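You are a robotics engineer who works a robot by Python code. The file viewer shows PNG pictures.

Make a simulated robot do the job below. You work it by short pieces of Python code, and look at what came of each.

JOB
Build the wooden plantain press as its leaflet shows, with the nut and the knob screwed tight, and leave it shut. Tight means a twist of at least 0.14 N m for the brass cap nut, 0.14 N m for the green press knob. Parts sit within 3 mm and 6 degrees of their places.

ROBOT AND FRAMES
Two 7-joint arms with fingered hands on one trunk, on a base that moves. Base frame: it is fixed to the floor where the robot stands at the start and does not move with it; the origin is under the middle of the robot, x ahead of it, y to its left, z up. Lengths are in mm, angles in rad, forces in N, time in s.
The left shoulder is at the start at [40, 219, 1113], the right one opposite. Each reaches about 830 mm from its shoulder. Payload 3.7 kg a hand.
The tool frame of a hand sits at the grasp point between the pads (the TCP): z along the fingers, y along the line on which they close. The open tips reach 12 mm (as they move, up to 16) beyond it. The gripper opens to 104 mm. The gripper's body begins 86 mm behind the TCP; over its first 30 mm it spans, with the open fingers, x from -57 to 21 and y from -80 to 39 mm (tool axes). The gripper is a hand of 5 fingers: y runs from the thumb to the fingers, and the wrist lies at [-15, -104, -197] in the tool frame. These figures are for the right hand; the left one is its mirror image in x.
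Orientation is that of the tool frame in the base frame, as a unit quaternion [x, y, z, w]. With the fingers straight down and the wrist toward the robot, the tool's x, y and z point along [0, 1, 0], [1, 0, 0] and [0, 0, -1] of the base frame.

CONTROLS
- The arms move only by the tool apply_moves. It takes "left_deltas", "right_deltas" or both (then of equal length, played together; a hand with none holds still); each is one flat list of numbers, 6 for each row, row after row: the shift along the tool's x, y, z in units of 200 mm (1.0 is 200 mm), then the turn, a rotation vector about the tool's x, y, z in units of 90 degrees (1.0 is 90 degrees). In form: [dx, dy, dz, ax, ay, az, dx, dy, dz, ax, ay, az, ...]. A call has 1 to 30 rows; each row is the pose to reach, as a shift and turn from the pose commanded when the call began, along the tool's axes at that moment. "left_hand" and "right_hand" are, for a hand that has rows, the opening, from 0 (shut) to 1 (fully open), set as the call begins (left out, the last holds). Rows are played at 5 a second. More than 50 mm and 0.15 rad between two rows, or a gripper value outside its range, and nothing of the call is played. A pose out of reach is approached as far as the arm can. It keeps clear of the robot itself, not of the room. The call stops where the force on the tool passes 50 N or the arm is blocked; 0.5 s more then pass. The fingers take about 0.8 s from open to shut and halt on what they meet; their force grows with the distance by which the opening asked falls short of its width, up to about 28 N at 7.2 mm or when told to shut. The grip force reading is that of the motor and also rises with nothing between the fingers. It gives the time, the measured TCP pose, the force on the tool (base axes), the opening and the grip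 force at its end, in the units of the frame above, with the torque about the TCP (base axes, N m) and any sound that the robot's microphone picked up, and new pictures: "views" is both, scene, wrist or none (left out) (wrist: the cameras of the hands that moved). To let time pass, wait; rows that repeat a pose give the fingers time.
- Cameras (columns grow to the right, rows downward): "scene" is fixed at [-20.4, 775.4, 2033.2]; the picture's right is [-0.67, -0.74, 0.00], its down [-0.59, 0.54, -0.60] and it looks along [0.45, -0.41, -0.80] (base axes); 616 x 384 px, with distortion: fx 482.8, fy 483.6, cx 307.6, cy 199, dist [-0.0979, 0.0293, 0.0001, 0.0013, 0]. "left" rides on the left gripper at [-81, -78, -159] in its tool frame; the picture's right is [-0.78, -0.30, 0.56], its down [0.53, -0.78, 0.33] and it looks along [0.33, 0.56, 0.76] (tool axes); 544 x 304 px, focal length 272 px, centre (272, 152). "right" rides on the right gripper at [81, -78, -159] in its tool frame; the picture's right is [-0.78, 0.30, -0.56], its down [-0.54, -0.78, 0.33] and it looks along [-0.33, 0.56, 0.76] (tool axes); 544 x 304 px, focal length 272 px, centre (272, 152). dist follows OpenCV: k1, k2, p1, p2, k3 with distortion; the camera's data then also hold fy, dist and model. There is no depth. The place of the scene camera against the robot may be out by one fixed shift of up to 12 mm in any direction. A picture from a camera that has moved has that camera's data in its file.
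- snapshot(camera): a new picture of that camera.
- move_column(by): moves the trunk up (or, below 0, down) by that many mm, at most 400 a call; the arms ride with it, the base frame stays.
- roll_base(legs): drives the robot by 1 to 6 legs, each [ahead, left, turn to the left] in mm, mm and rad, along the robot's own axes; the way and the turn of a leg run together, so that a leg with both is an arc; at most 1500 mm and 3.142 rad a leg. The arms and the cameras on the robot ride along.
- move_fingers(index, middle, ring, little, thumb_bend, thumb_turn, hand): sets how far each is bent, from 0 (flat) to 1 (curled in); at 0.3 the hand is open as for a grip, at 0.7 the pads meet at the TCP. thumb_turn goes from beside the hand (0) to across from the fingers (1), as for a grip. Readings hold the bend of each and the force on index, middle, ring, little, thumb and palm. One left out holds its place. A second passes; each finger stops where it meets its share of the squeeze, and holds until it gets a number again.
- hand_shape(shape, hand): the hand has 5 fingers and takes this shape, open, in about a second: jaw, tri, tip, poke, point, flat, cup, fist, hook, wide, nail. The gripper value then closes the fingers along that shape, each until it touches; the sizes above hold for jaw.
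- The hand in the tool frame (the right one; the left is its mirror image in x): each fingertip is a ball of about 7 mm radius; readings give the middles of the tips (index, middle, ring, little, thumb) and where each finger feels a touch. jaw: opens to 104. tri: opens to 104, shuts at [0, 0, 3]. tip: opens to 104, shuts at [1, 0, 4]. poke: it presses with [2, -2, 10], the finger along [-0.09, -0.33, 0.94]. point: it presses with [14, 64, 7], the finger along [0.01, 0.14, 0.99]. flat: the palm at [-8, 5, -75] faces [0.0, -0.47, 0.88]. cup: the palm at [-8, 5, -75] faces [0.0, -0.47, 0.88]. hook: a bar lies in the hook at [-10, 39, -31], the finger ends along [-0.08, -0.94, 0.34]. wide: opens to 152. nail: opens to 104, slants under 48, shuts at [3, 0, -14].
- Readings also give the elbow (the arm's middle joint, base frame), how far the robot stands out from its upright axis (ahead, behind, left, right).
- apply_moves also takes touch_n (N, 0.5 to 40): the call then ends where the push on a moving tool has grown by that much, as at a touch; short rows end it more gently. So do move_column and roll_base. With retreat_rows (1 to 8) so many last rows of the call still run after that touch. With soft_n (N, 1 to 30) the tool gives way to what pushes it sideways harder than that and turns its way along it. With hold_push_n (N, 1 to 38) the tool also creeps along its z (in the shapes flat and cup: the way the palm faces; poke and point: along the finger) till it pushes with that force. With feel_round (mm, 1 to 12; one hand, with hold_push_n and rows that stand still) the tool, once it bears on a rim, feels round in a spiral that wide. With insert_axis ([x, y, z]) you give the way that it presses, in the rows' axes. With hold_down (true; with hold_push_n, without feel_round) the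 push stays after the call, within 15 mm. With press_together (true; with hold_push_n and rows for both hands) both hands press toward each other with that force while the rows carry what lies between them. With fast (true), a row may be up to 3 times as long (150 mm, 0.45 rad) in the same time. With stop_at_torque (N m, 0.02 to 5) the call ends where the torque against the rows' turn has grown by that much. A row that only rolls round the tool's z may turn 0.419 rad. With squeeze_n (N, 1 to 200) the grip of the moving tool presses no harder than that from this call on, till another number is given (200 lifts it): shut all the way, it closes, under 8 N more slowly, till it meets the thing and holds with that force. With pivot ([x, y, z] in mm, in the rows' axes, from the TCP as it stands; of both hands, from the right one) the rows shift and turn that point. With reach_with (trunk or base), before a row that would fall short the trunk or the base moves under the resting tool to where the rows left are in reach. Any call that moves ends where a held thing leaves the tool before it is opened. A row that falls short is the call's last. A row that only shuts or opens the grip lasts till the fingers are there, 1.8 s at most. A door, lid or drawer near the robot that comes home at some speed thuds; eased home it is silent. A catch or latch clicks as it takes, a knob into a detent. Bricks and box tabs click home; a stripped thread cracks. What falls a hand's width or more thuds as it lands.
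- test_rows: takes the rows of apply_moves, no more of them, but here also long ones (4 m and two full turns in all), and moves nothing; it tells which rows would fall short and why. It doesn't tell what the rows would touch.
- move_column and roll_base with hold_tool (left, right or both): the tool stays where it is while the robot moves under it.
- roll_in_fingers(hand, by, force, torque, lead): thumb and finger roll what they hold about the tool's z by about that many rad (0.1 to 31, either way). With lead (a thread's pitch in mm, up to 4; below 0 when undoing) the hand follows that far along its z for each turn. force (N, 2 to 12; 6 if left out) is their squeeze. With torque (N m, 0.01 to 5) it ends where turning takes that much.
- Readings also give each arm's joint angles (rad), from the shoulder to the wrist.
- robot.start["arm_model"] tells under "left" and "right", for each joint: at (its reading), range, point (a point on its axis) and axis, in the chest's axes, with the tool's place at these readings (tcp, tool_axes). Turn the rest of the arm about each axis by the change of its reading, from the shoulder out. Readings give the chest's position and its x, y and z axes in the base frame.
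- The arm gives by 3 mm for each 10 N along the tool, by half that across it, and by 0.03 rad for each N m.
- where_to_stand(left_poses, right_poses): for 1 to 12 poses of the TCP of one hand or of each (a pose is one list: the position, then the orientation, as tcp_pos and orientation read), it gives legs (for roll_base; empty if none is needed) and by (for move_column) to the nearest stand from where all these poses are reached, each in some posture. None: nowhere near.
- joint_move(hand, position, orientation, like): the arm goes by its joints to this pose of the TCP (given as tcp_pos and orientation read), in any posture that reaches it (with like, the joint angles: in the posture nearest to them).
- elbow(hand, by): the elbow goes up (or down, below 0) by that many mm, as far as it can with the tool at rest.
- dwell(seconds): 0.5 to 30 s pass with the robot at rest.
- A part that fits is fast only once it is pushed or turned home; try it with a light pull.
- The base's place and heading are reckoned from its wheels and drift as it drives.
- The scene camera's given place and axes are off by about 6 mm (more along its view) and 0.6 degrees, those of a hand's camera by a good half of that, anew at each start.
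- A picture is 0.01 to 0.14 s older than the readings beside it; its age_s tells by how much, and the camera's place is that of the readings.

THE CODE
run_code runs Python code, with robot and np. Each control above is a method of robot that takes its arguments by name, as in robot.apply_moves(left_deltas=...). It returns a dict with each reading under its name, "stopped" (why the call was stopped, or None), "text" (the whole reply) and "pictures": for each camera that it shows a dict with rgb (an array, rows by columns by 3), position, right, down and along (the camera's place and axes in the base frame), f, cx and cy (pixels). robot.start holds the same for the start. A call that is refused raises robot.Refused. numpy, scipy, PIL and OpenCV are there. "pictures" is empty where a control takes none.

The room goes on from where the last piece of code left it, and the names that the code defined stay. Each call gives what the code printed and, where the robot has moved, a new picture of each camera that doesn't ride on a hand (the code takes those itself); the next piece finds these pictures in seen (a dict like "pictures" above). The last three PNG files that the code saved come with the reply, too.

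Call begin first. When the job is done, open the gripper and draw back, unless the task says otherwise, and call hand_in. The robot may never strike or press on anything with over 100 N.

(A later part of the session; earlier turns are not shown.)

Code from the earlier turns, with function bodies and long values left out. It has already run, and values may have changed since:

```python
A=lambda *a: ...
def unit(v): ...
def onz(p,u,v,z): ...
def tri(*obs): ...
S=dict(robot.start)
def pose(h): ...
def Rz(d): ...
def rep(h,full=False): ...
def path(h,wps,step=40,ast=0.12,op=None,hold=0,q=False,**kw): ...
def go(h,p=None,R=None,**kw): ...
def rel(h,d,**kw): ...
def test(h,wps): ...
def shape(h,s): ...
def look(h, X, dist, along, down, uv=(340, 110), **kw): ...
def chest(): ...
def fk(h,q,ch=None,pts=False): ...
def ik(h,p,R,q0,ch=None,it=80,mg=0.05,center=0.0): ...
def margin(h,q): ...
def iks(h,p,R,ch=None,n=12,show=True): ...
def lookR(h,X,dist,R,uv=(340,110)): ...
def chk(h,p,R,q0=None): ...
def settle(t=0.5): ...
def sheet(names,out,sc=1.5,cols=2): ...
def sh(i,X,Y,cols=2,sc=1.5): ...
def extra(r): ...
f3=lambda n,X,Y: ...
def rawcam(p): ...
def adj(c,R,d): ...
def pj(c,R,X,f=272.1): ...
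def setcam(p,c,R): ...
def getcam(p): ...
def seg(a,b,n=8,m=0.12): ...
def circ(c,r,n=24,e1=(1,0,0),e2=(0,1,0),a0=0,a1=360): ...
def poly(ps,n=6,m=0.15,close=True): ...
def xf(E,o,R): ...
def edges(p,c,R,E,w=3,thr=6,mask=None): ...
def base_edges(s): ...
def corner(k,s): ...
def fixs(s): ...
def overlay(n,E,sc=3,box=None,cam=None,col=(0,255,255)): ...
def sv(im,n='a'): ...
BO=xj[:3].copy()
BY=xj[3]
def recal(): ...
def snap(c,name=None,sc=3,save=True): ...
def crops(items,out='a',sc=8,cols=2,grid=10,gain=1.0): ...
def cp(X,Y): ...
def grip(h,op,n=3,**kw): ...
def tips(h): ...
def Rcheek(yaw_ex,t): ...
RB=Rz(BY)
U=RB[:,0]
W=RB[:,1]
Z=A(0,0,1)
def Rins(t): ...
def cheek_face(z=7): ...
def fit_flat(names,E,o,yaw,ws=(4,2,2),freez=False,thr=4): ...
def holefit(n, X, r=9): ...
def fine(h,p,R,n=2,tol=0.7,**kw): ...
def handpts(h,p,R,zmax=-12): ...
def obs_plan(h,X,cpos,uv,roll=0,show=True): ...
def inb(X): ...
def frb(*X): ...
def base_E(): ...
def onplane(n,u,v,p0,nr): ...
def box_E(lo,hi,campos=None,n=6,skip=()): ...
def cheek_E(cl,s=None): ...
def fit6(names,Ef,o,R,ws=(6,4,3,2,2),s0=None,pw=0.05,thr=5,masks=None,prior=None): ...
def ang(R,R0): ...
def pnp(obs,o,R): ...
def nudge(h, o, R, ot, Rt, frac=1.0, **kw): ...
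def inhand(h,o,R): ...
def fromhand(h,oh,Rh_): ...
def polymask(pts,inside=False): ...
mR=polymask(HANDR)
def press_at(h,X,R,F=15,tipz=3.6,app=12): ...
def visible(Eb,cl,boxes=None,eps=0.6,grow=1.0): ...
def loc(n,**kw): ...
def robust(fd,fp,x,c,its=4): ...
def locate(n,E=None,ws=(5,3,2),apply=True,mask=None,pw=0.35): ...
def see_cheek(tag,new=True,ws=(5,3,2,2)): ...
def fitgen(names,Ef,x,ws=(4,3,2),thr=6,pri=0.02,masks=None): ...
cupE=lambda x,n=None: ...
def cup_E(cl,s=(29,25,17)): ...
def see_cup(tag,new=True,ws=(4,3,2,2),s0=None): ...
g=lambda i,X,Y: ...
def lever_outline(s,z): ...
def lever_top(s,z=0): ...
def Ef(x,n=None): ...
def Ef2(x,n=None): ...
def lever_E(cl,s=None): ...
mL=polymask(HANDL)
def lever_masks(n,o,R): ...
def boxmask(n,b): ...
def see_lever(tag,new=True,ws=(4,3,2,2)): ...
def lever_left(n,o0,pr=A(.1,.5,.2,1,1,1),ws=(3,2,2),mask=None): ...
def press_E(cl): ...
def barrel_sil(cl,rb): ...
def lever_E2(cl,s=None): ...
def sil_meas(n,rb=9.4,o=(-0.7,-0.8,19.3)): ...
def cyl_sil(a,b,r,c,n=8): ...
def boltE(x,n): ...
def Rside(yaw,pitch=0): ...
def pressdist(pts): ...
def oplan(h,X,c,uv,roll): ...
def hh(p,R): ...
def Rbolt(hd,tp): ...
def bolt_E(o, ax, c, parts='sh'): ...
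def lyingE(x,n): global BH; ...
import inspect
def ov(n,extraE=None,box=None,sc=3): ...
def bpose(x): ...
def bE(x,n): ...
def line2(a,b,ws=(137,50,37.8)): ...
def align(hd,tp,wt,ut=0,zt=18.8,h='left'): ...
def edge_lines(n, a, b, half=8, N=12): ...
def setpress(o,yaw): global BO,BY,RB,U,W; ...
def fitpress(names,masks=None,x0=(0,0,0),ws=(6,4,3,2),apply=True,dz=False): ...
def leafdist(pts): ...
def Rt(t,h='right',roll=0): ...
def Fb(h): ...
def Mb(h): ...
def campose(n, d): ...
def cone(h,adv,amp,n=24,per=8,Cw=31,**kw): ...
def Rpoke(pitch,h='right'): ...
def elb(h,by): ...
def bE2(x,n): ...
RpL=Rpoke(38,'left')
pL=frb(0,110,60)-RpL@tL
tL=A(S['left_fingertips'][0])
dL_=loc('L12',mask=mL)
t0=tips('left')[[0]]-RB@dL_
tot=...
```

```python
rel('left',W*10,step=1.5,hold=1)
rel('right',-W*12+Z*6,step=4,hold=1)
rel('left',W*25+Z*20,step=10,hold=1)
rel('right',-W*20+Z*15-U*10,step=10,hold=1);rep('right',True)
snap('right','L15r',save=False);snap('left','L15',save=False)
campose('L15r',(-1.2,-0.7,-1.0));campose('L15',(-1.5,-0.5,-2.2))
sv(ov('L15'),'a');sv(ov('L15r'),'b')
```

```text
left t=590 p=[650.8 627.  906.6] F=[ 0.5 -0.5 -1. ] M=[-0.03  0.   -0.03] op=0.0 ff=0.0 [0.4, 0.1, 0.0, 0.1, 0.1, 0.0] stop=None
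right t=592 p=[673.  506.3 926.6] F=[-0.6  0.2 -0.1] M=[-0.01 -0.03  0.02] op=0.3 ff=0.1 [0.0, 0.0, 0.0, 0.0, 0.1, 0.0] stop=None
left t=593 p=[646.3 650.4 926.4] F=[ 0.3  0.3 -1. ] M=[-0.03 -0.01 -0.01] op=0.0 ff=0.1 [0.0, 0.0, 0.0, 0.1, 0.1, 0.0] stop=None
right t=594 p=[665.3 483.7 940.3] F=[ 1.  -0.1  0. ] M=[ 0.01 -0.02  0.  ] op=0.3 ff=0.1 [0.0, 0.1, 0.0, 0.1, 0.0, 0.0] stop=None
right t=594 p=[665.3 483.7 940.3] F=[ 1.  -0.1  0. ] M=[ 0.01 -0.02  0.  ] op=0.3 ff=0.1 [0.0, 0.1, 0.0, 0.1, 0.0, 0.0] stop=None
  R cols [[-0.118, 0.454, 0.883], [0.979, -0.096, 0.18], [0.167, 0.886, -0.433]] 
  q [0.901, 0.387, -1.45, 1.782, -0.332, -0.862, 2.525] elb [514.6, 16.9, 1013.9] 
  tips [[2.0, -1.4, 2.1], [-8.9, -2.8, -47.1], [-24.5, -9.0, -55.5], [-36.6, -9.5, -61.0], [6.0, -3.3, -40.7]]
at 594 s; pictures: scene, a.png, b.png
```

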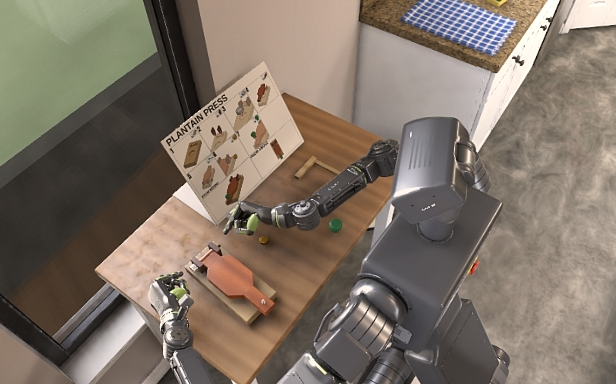

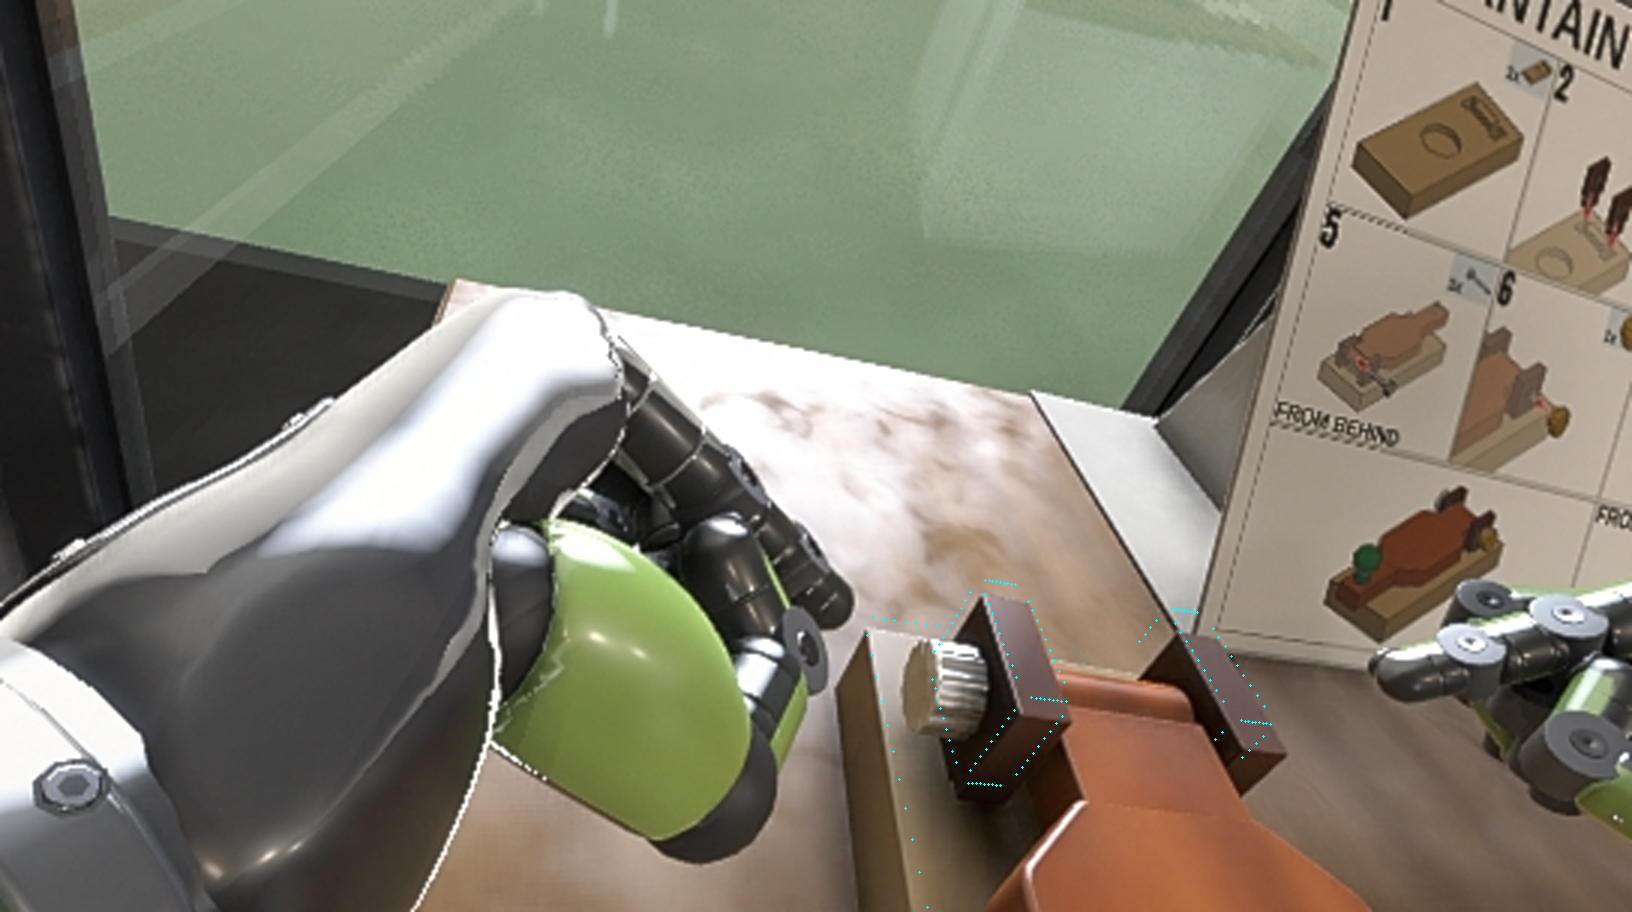

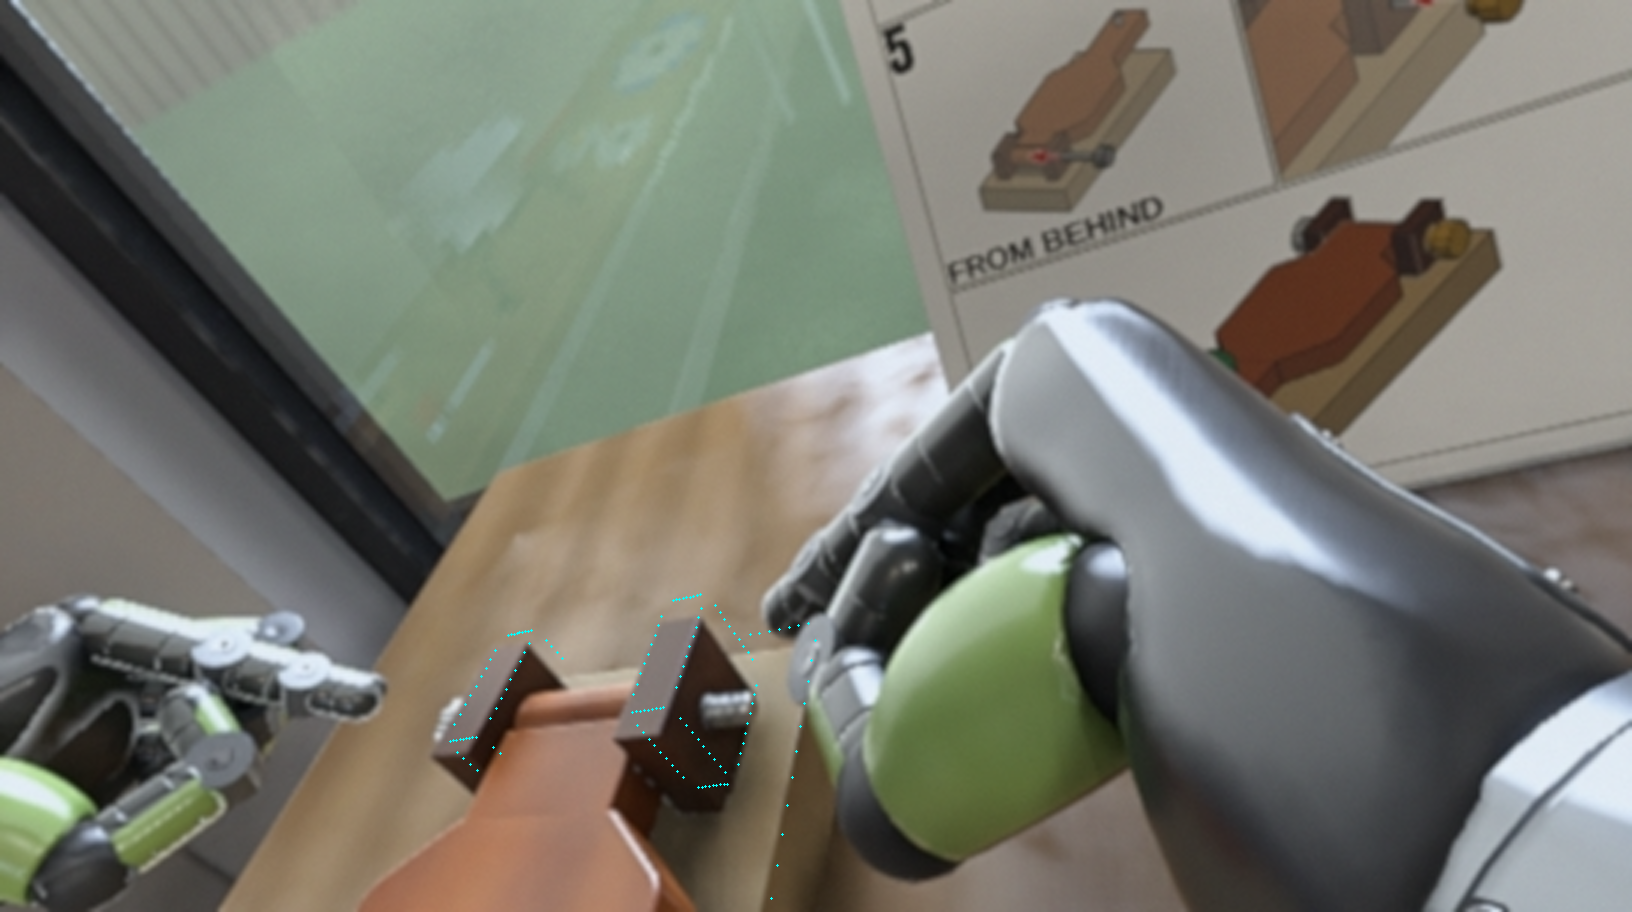

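```python
def fitcorners(obs,apply=True):
    from scipy.optimize import least_squares
    f=lambda x:np.concatenate([pj(*getcam(n),(BO+RB@A(x[0],x[1],0)+RB@Rz(x[2])@A(X))[None])[0]-A(u,v) for (n,u,v),X in obs])
    r=least_squares(f,[0,0,0]);print(r.x,r.fun.round(1))
    if apply: setpress(BO+RB@A(r.x[0],r.x[1],0),BY+r.x[2])
fitcorners([(f3('L15',985,595),(19.2,37.8,36.5)),(f3('L15',1180,633),(19.2,-24.3,36.5)),(f3('L15',1285,755),(-19.2,-37.8,36.5)),(f3('L15',866,630),(35.3,55.2,0)),(f3('L15r',698,616),(19.2,-37.8,36.5)),(f3('L15r',617,740),(-19.2,-24.3,36.5)),(f3('L15r',528,645),(19.2,24.3,36.5))])
fitpress(['L15','L15r'],{'L15r':mR,'L15':mL},ws=(4,3,2))
dR_=loc('L15r',mask=mR);dL_=loc('L15',mask=mL)
xh=fitgen(['L15'],lambda x,n:bolt_E(frb(0,x[0],x[1]),-W,getcam(n)[0],'he'),A([44.5,18.8]),ws=(3,2))
bt=A([frb(3.65*np.cos(a),-50.8,18.8+3.65*np.sin(a)) for a in np.linspace(0,6.28,9)])
crops([('L15r',215,235,50,35,np.vstack([xf(press_E(inb(getcam('L15r')[0])),BO,RB)[:,:3],bt])),('L15',335,230,50,35,np.vstack([xf(press_E(inb(getcam('L15')[0])),BO,RB)[:,:3],bolt_E(frb(0,44.5,18.8),-W,getcam('L15')[0],'he')[:,:3]]))],sc=12,cols=1,gain=1.4)
```

```text
[-7.24  0.62 -1.82] [-0.2  0.  -0.5 -1.5  2.  -0.8  0.5  0.   0.3 -0.2 -1.7  0.3 -0.   0.1]
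fitgen [ 0.54  0.98 -2.64] med 0.52 inl 141/228
press [655.29 567.46 889.34] 7.065156786531477
locate L15r [-2.75 -1.07 -0.08  0.25  1.6  -1.01] med 0.32 inl 74/105 origin shift [-0.71 -0.88 -1.11]
locate L15 [ 0.94 -1.98 -0.83  1.24 -1.5  -1.38] med 0.23 inl 105/127 origin shift [-1.81 -0.56 -2.66]
fitgen [45.76 19.66] med 0.18 inl 16/21
at 594 s; pictures: a.png
```

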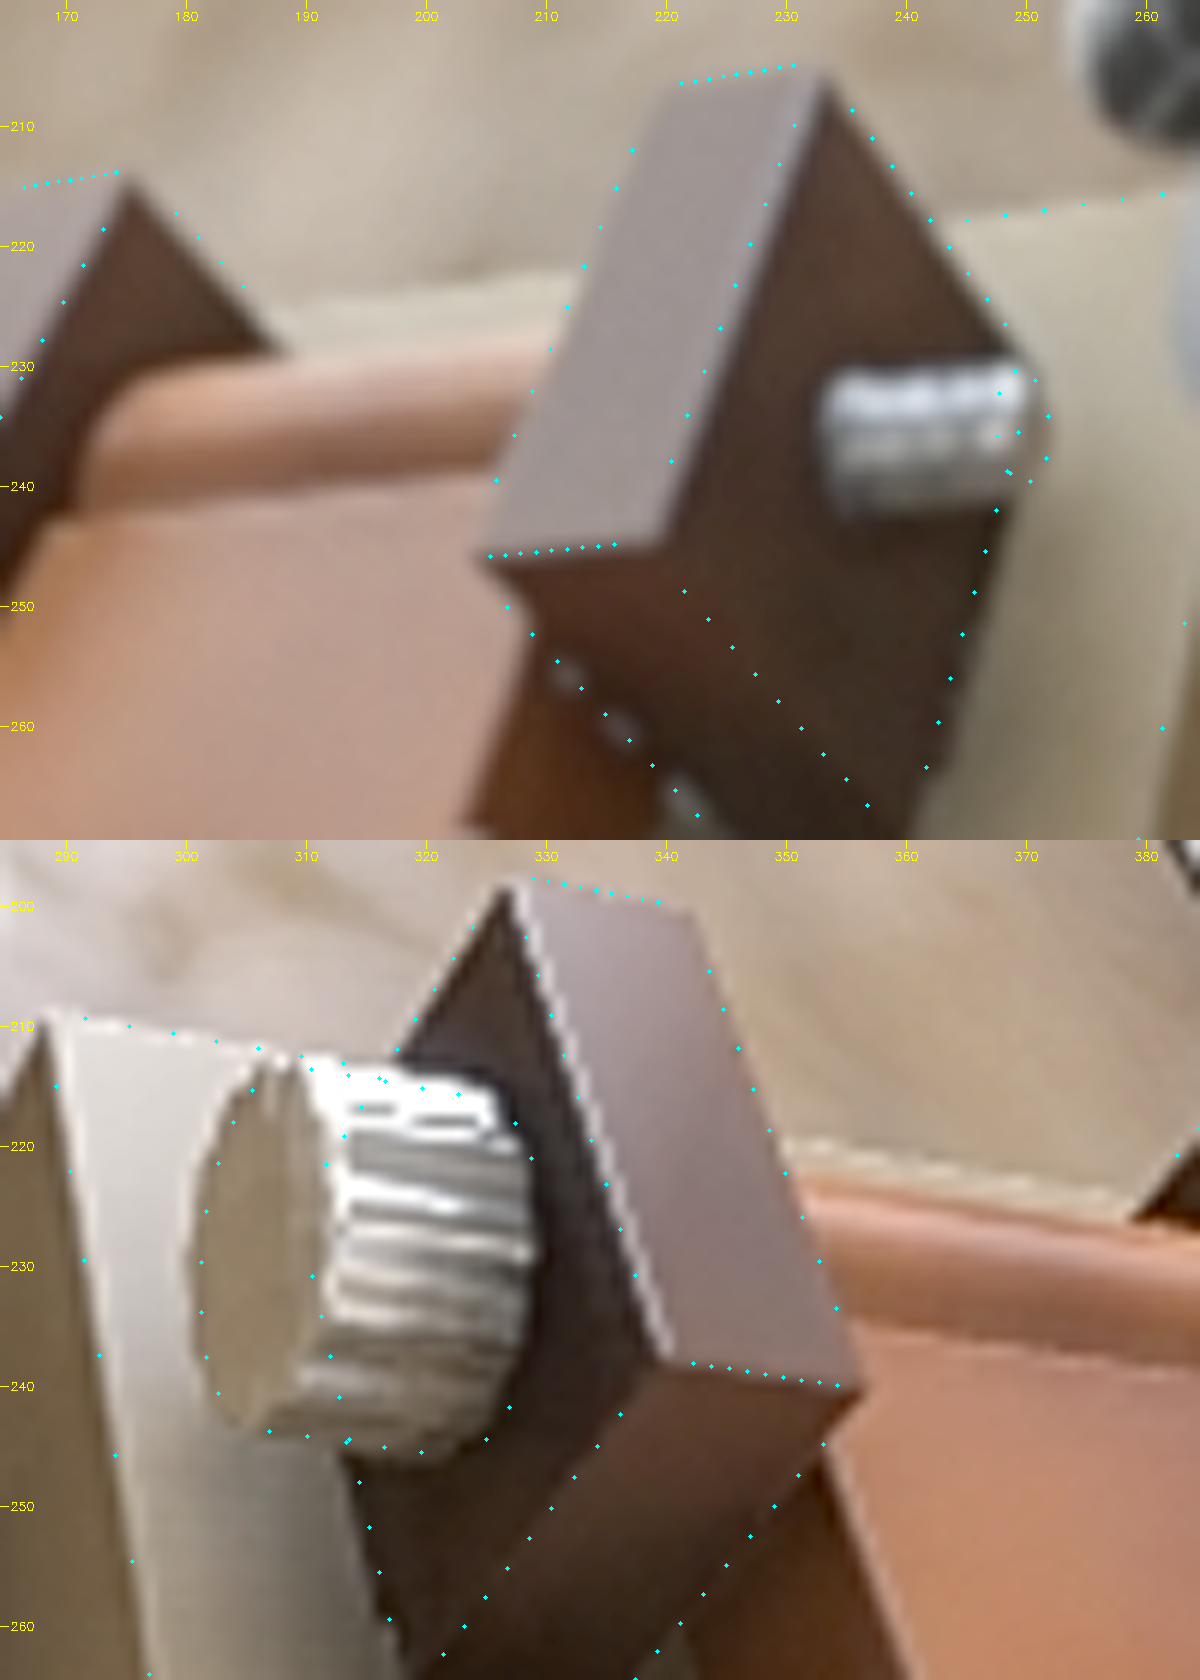

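```python
go('right',A(570,440,1010),pose('right')[1],step=25,hold=1)
shape('right','tip');grip('right',0.35,3,squeeze_n=15)
go('left',frb(0,110,110),Rt(20,'left'),step=25,hold=1)
shape('left','tip');grip('left',0.33,3,squeeze_n=20)
NUT=A(613.7,404.9,870)
for yaw in (100,130,160,190):
    R=Rcheek(yaw,30);print(yaw);chk('right',NUT,R);hp=handpts('right',NUT,R);print('   cam',inb(hp[-1]).round(),'leaf %.0f press %.0f'%(leafdist(hp),pressdist(hp[np.r_[1:27:3,2:27:3,27,28]])))
rep('right',True);rep('left',True)
```

```text
right t=596 p=[ 570.9  440.6 1011.2] F=[ 0.  -0.7 -0.1] M=[-0.03  0.03  0.02] op=0.3 ff=0.2 [0.1, 0.1, 0.0, 0.0, 0.0, 0.1] stop=None
left t=601 p=[640.7 678.4 999.9] F=[-0.7 -0.1 -0.3] M=[-0.05 -0.02  0.02] op=0.0 ff=0.1 [0.1, 0.1, 0.0, 0.1, 0.0, 0.0] stop=None
100
  chk [614. 405. 870.] e 0.000 q [ 1.29 -0.12 -1.75  1.43  0.66 -1.88  1.41] m 0.13 elb [ 544.  187. 1105.] wr [ 496.  471. 1048.]
   cam [-147.  -11.   78.] leaf 87 press 49
130
  chk [614. 405. 870.] e 0.000 q [ 1.15  0.1  -1.63  1.74  0.34 -1.69  0.96] m 0.32 elb [ 548.  119. 1065.] wr [ 479.  403. 1048.]
   cam [-208.  -73.   78.] leaf 97 press 46
160
  chk [614. 405. 870.] e 0.000 q [ 1.05  0.32 -1.52  1.91  0.31 -1.3   0.46] m 0.60 elb [ 541.   46. 1044.] wr [ 497.  336. 1048.]
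   cam [-230. -158.   78.] leaf 98 press 51
190
  chk [614. 405. 870.] e 0.000 q [ 1.24  0.49 -1.69  1.9   0.66 -0.76  0.02] m 0.61 elb [ 558.   -2. 1100.] wr [ 547.  287. 1048.]
   cam [-207. -242.   78.] leaf 109 press 51
right t=604 p=[ 570.8  440.7 1011.3] F=[-0.3  0.   1. ] M=[-0.02  0.01  0.03] op=35.5 ff=0.0 [0.0, 0.0, 0.0, 0.0, 0.1, 0.1] stop=None
  R cols [[-0.118, 0.454, 0.883], [0.979, -0.096, 0.18], [0.167, 0.886, -0.433]] 
  q [0.913, 0.485, -1.47, 2.262, -0.264, -1.234, 2.421] elb [509.8, -9.7, 1020.1] 
  tips [[0.5, 25.1, 4.6], [-8.0, -3.6, -47.2], [-25.3, -7.6, -55.3], [-36.4, -7.7, -62.8], [0.5, -26.4, 3.2]]
left t=604 p=[640.  678.2 998.8] F=[0.4 0.5 0. ] M=[-0.01 -0.01  0.01] op=31.8 ff=0.1 [0.0, 0.0, 0.0, 0.0, 0.0, 0.1] stop=None
  R cols [[-0.115, 0.932, -0.344], [0.992, 0.124, 0.007], [0.049, -0.34, -0.939]] 
  q [1.328, 1.197, -1.311, 1.703, 1.501, -0.887, 0.52] elb [233.8, 804.2, 1170.7] 
  tips [[0.2, 23.3, 4.6], [9.1, -3.7, -46.1], [25.5, -6.7, -55.9], [36.5, -8.6, -62.7], [0.4, -25.0, 2.0]]
at 604 s; pictures: scene
```

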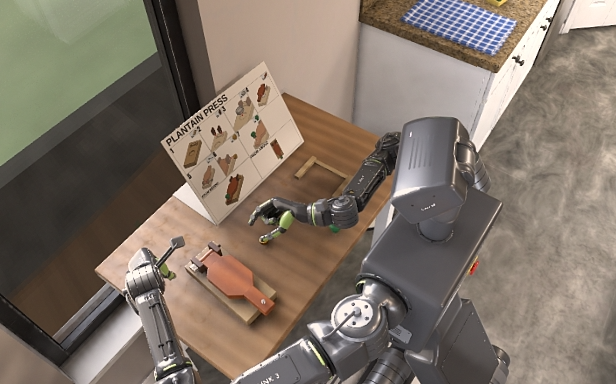

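```python
Rn=Rcheek(165,30)
wps=[(A(585,420,990),Rn),(NUT-Rn[:,2]*75,Rn)]
test('right',wps)
path('right',wps,step=25,ast=0.12,hold=2);rep('right',True)
snap('right','N1');snap('left','N1l',save=False)
loc('N1',mask=mR);loc('N1l',mask=mL)
print(pj(*getcam('N1'),NUT[None]),pj(*getcam('N1l'),NUT[None]))
sv(ov('N1l'),'b')
```

```text
every row is in reach
right fingertips at the last pose, as now bent (base frame): [[585.0, 440.0, 932.0], [559.0, 415.0, 980.0], [569.0, 410.0, 995.0], [575.0, 407.0, 1007.0], [571.0, 390.0, 933.0]]
right t=608 p=[575.6 415.2 935. ] F=[-0.8  0.8 -0.2] M=[-0.03 -0.03 -0.03] op=35.5 ff=0.1 [0.0, 0.0, 0.1, 0.2, 0.0, 0.0] stop=None
right t=608 p=[575.6 415.2 935. ] F=[-0.8  0.8 -0.2] M=[-0.03 -0.03 -0.03] op=35.5 ff=0.1 [0.0, 0.0, 0.1, 0.2, 0.0, 0.0] stop=None
  R cols [[-0.837, 0.224, -0.499], [0.259, 0.966, -0.001], [0.482, -0.13, -0.867]] 
  q [1.754, 0.175, -2.035, 2.075, 0.614, -1.108, 1.023] elb [574.0, 96.8, 1244.8] 
  tips [[0.5, 25.1, 4.6], [-8.0, -3.6, -47.2], [-25.3, -7.6, -55.3], [-36.4, -7.7, -62.8], [0.5, -26.4, 3.2]]
locate N1 [-0.89 -1.06  1.36  2.11 -0.06 -1.62] med 0.18 inl 71/95 origin shift [ 0.9  -3.4   1.52]
locate N1l [-1.04 -0.34  0.32 -1.39 -1.61 -1.53] med 0.21 inl 115/161 origin shift [-0.93 -2.25  0.22]
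[[223.03 222.4 ]] [[598.28 199.14]]
at 608 s; pictures: scene, N1.png, b.png
```

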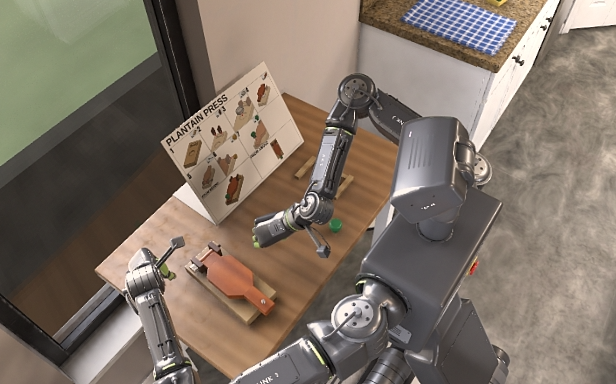

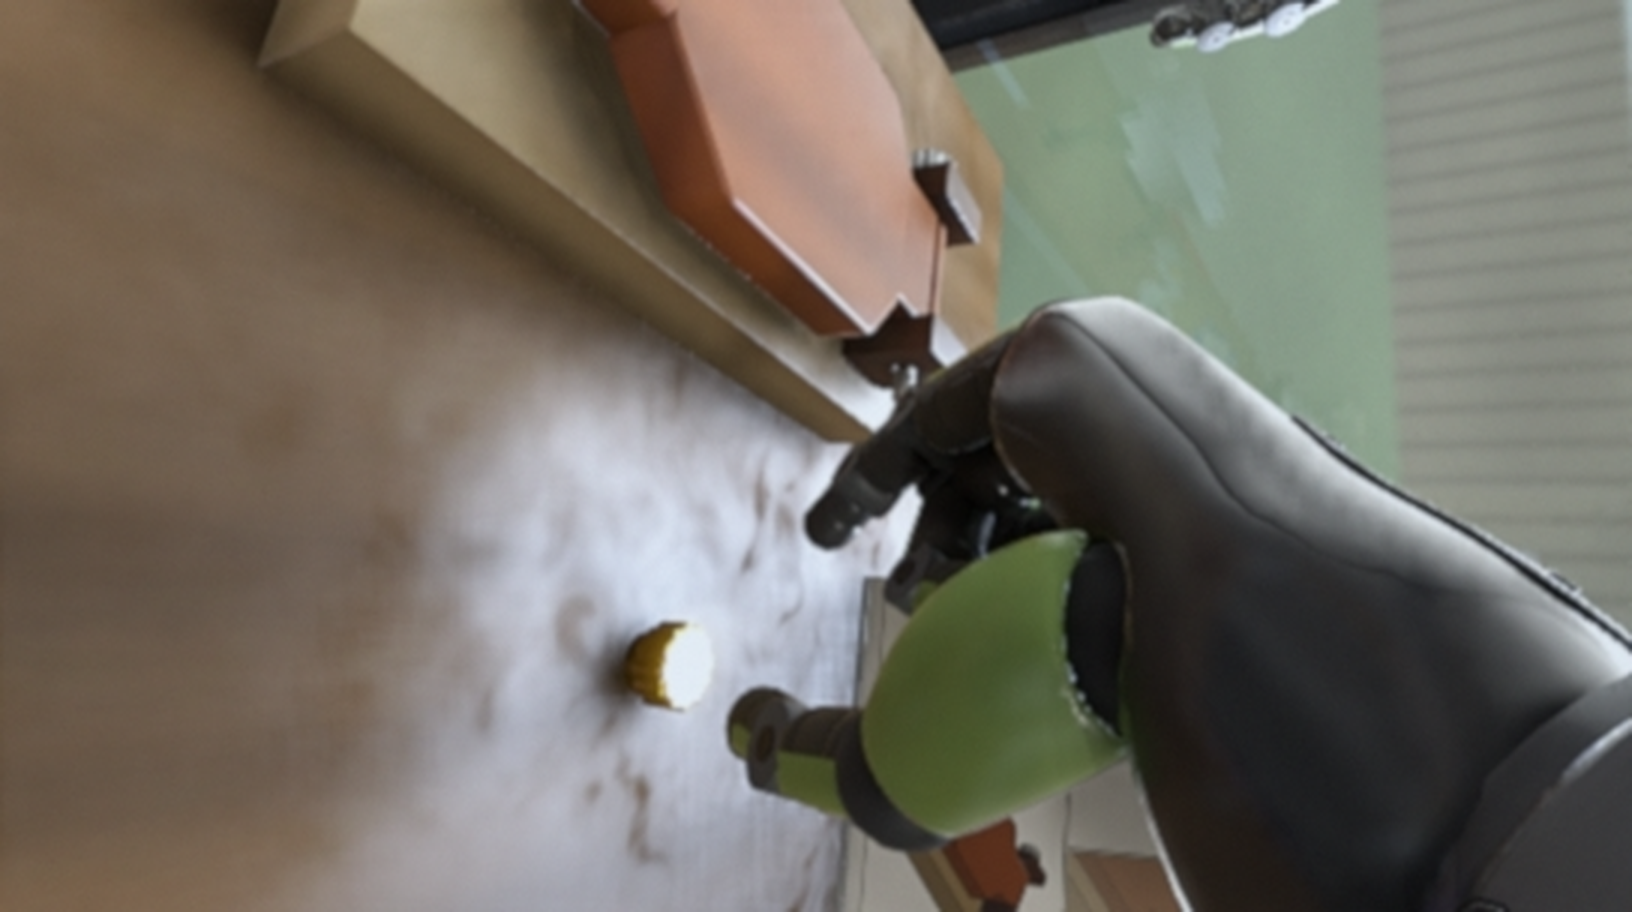

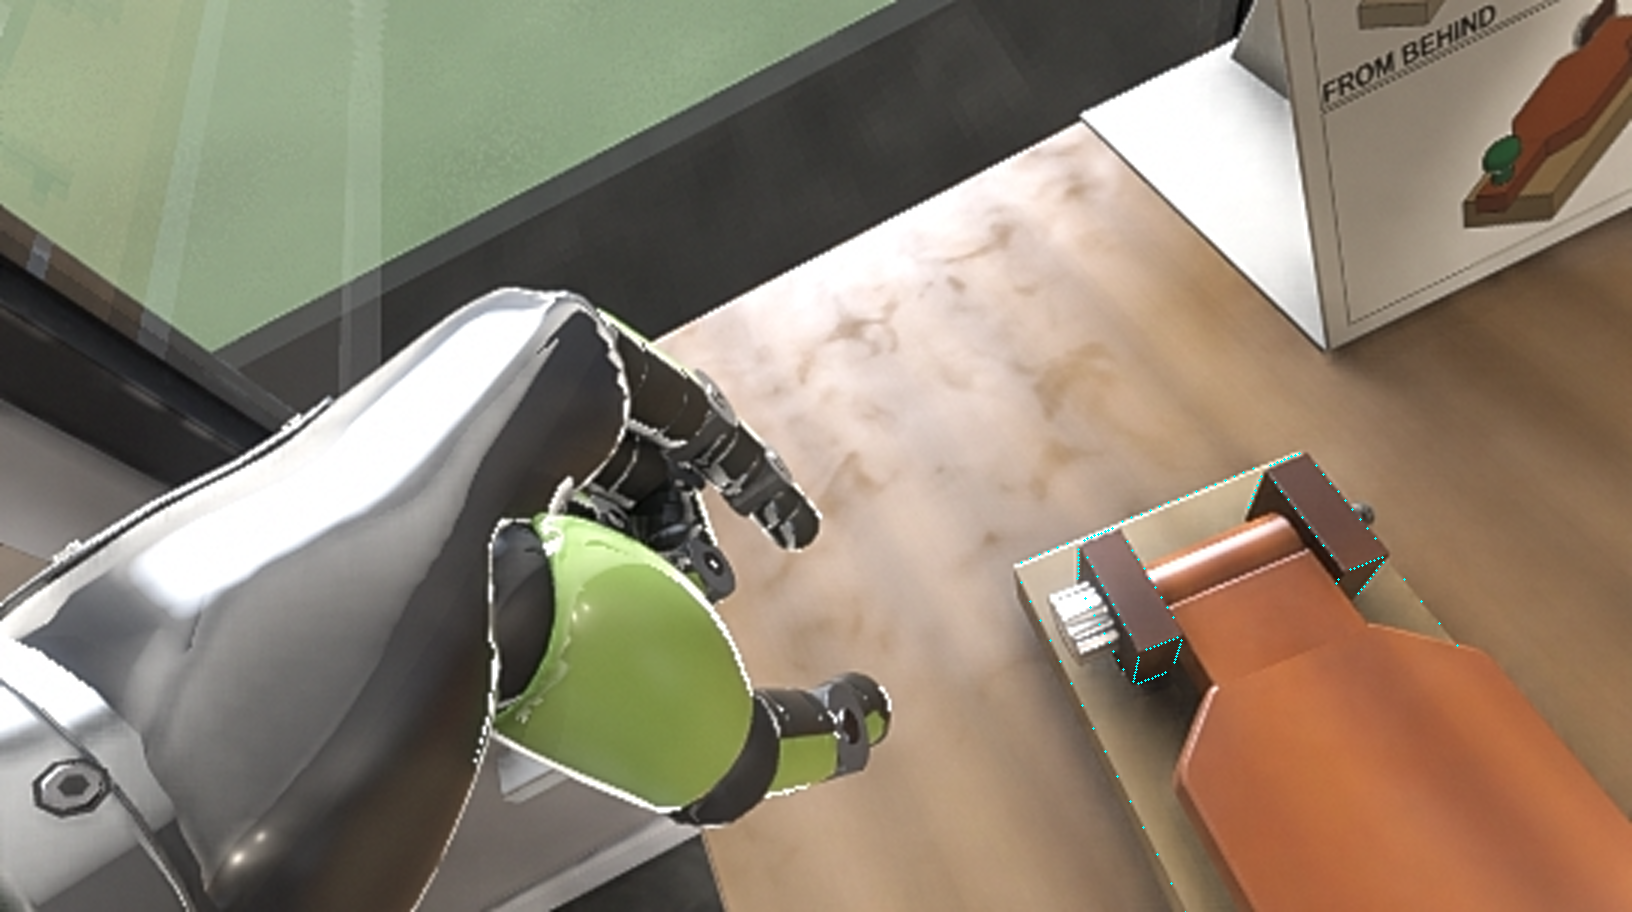

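```python
go('left',frb(-30,60,110),Rz(-35)@Rt(15,'left'),step=20,hold=1)
go('right',NUT-Rn[:,2]*35+Z*3,Rn,step=15,hold=2)
snap('right','N2',save=False);snap('left','N2l',save=False)
a=pj(*getcam('N2'),NUT[None])[0];b=pj(*getcam('N2l'),NUT[None])[0];print(a,b)
crops([('N2',a[0],a[1],30,25),('N2l',b[0],b[1],30,25)],sc=13,cols=2,gain=1.3,grid=5)
sheet(['N2','N2l'],'b')
```

```text
left t=610 p=[ 617.5  622.9 1000.3] F=[ 0.1 -0.6 -0.1] M=[ 0.03 -0.03 -0.03] op=33.2 ff=0.0 [0.0, 0.1, 0.1, 0.1, 0.0, 0.0] stop=None
right t=611 p=[598.1 410.3 902.4] F=[-0.6  0.3 -0.1] M=[-0.02 -0.02 -0.01] op=35.5 ff=0.1 [0.0, 0.1, 0.0, 0.1, 0.1, 0.1] stop=None
[241.83 209.81] [428.11  96.77]
at 611 s; pictures: scene, a.png, b.png
```

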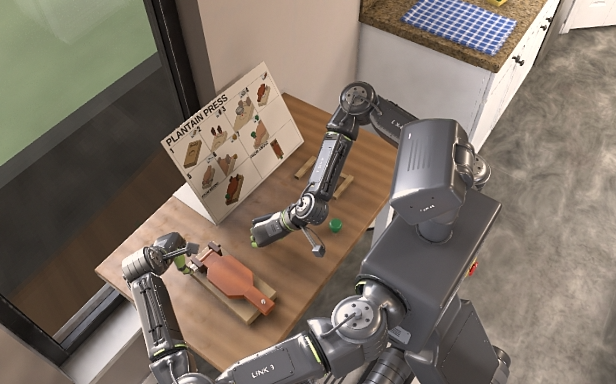

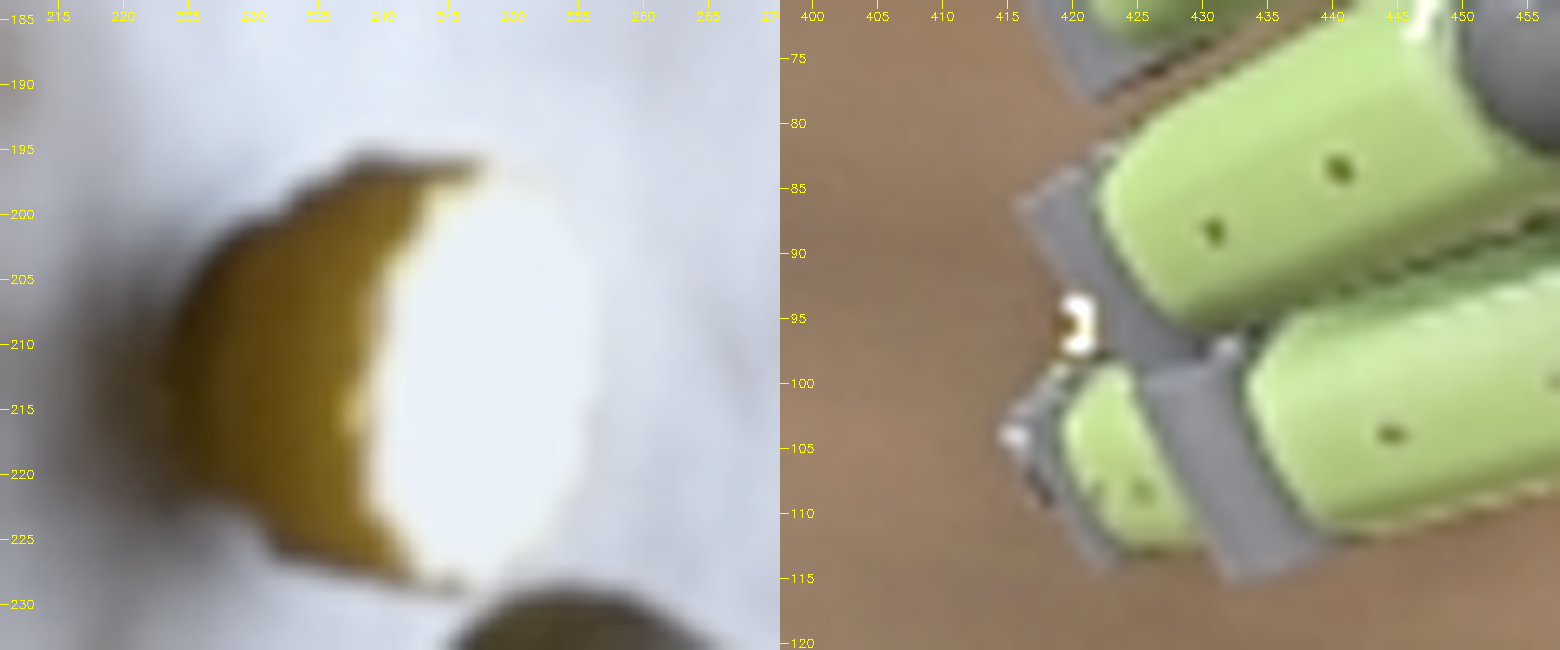

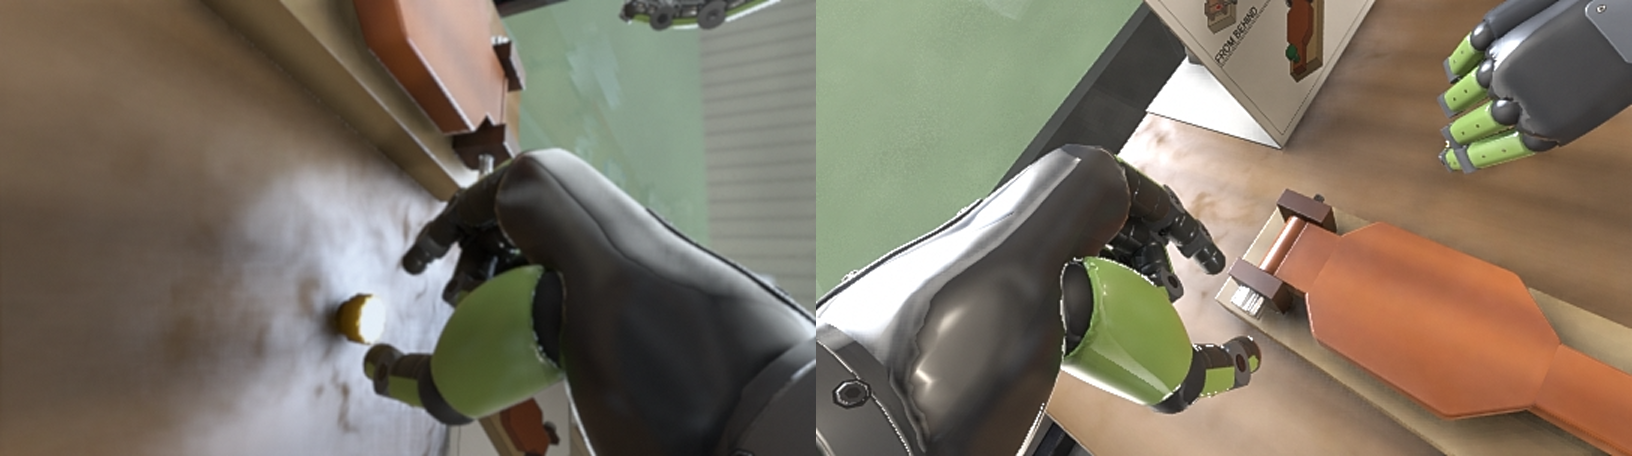

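```python
go('right',NUT-Rn[:,2]*110+A(0,-20,0),Rn,step=20,hold=2)
snap('left','N3l',save=False);snap('right','N3',save=False)
loc('N3l',mask=mL)
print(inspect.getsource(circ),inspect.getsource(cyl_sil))
b=pj(*getcam('N3l'),NUT[None])[0];a=pj(*getcam('N3'),NUT[None])[0]
crops([('N3',a[0],a[1],24,20),('N3l',b[0],b[1],24,20)],sc=16,cols=2,gain=1.3,grid=5)
```

```text
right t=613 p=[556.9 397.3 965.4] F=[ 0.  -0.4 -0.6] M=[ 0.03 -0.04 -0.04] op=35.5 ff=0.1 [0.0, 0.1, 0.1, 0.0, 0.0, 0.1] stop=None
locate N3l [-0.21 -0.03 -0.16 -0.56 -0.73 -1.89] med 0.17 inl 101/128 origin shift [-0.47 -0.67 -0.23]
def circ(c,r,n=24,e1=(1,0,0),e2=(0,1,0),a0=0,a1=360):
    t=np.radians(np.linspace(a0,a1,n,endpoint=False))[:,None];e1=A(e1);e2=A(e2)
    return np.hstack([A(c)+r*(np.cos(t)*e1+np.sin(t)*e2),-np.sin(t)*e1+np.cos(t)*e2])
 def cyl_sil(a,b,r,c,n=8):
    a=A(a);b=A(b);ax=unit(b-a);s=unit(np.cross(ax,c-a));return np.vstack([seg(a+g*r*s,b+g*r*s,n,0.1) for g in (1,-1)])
at 613 s; pictures: scene, a.png
```

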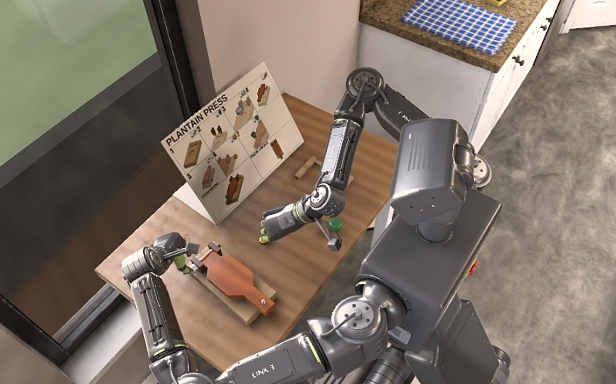

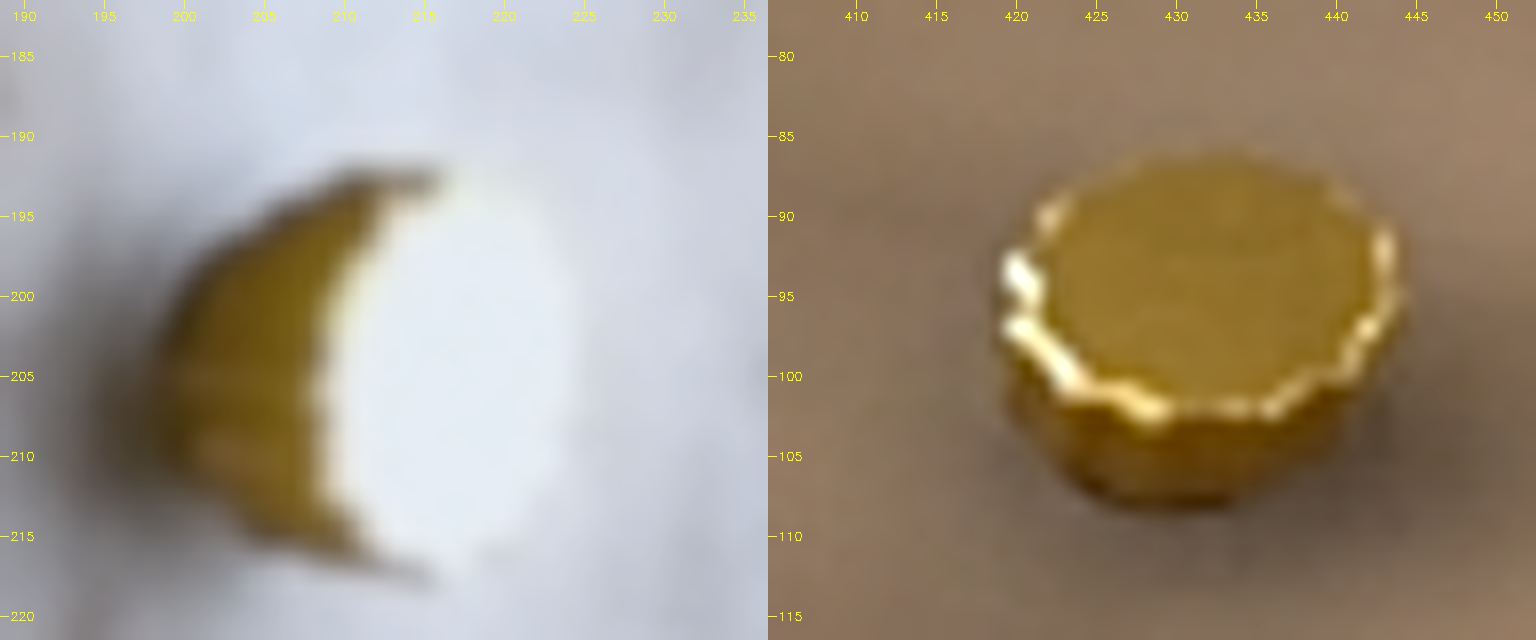

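```python
X,e=tri(('N3l',431.7,94.3),('N3',216.3,205),('N2',247.5,213));print(X,e)
print([onz(n,u,v,875.5) for n,u,v in (('N3l',431.7,94.3),('N3',216.3,205),('N2',247.5,213))])
NB=[12.4,9.0,8.5,15.5]
def nut_E(T,n,c,NB=None,parts='tsbc'):
    # T: centre of the cap's top face; n: unit vector toward the opening
    R1,h1,r2,H=NB or globals()['NB'];v=unit((c-T)-n*((c-T)@n));s=np.cross(n,v);E=[]
    if 't' in parts: E.append(circ(T,R1,20,v,s))
    if 's' in parts: E.append(cyl_sil(T,T+n*h1,R1,c,4))
    if 'b' in parts: E.append(circ(T+n*h1,R1,10,v,s,-80,95))
    if 'c' in parts: E.append(circ(T+n*H,r2,10,v,s,-80,95))
    return np.vstack(E)
its=[]
for n,u,v in (('N3l',431.7,94.3),('N3',216.3,205),('N2',247.5,213)):
    T=onz(n,u,v,876);its.append((n,u-6*(n!='N3l'),v+3*(n=='N3l'),22,20,nut_E(T,-Z,getcam(n)[0])))
crops(its,sc=12,cols=3,gain=1.5,grid=5)
```

```text
[612.93 403.05 875.52] [1.19 0.53 0.84]
[array([612.1 , 404.29, 875.5 ]), array([613.18, 402.56, 875.5 ]), array([614.4, 403. , 875.5])]
at 613 s; pictures: a.png
```

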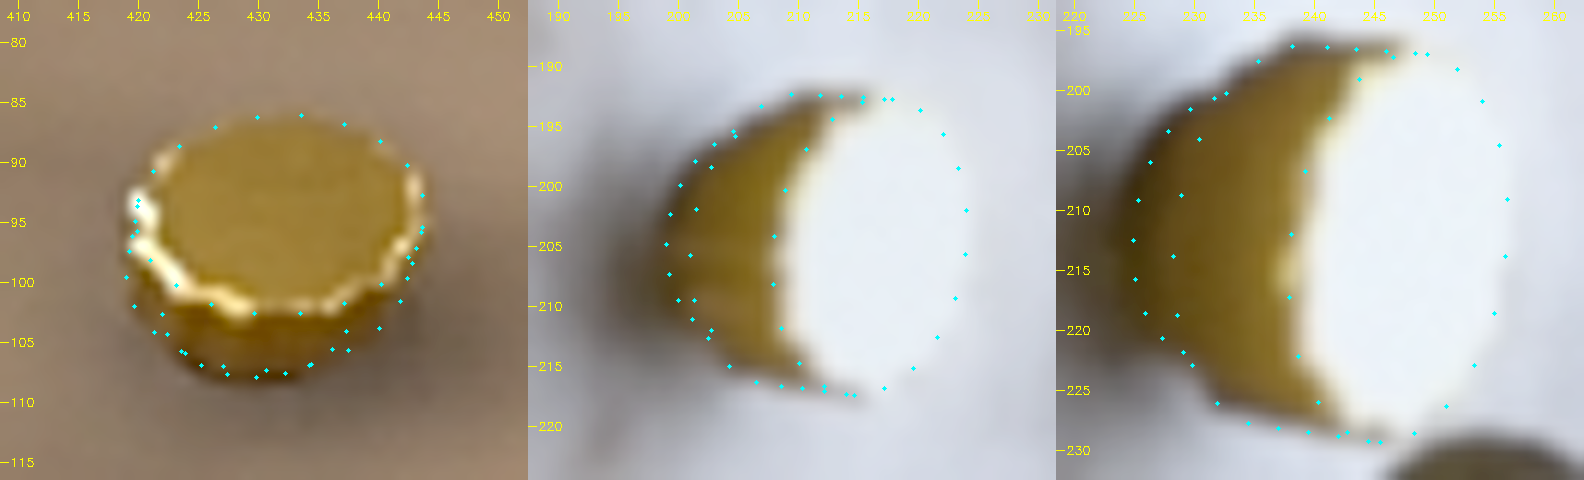

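```python
NB=[12.4,9.0,8.5,16.5]
NT=A(613.0,403.3,877.0);G=A(0.5,-0.5,3.8)
pg=NT-Z*4.5-Rn@G
path('right',[(pg-Rn[:,2]*30+Z*5,Rn),(pg+Z*12-Rn[:,2]*6,Rn)],step=15,hold=2)
snap('right','N4',save=False)
go('right',pg+Z*2,Rn,step=3,hold=2,touch_n=3)
snap('right','N5',save=False)
print(tips('right')[[0,4]])
crops([(n,262,205,40,45,np.vstack([nut_E(NT,-Z,getcam(n)[0])[:,:3],tips('right')[[0,4]]])) for n in ('N4','N5')],sc=9,cols=2,gain=1.5,grid=10)
```

```text
right t=615 p=[612.8 404.3 892. ] F=[ 1.4  0.  -1.5] M=[-0.03 -0.02 -0.02] op=35.5 ff=0.1 [0.0, 0.0, 0.1, 0.0, 0.0, 0.0] stop=None
right t=617 p=[611.6 405.8 879.5] F=[-0.2 -0.5 -1.1] M=[ 0.03  0.   -0.01] op=35.5 ff=0.0 [0.1, 0.0, 0.1, 0.0, 0.1, 0.0] stop=None
[[620.04 429.52 875.29]
 [605.74 380.04 876.45]]
at 617 s; pictures: scene, a.png
```

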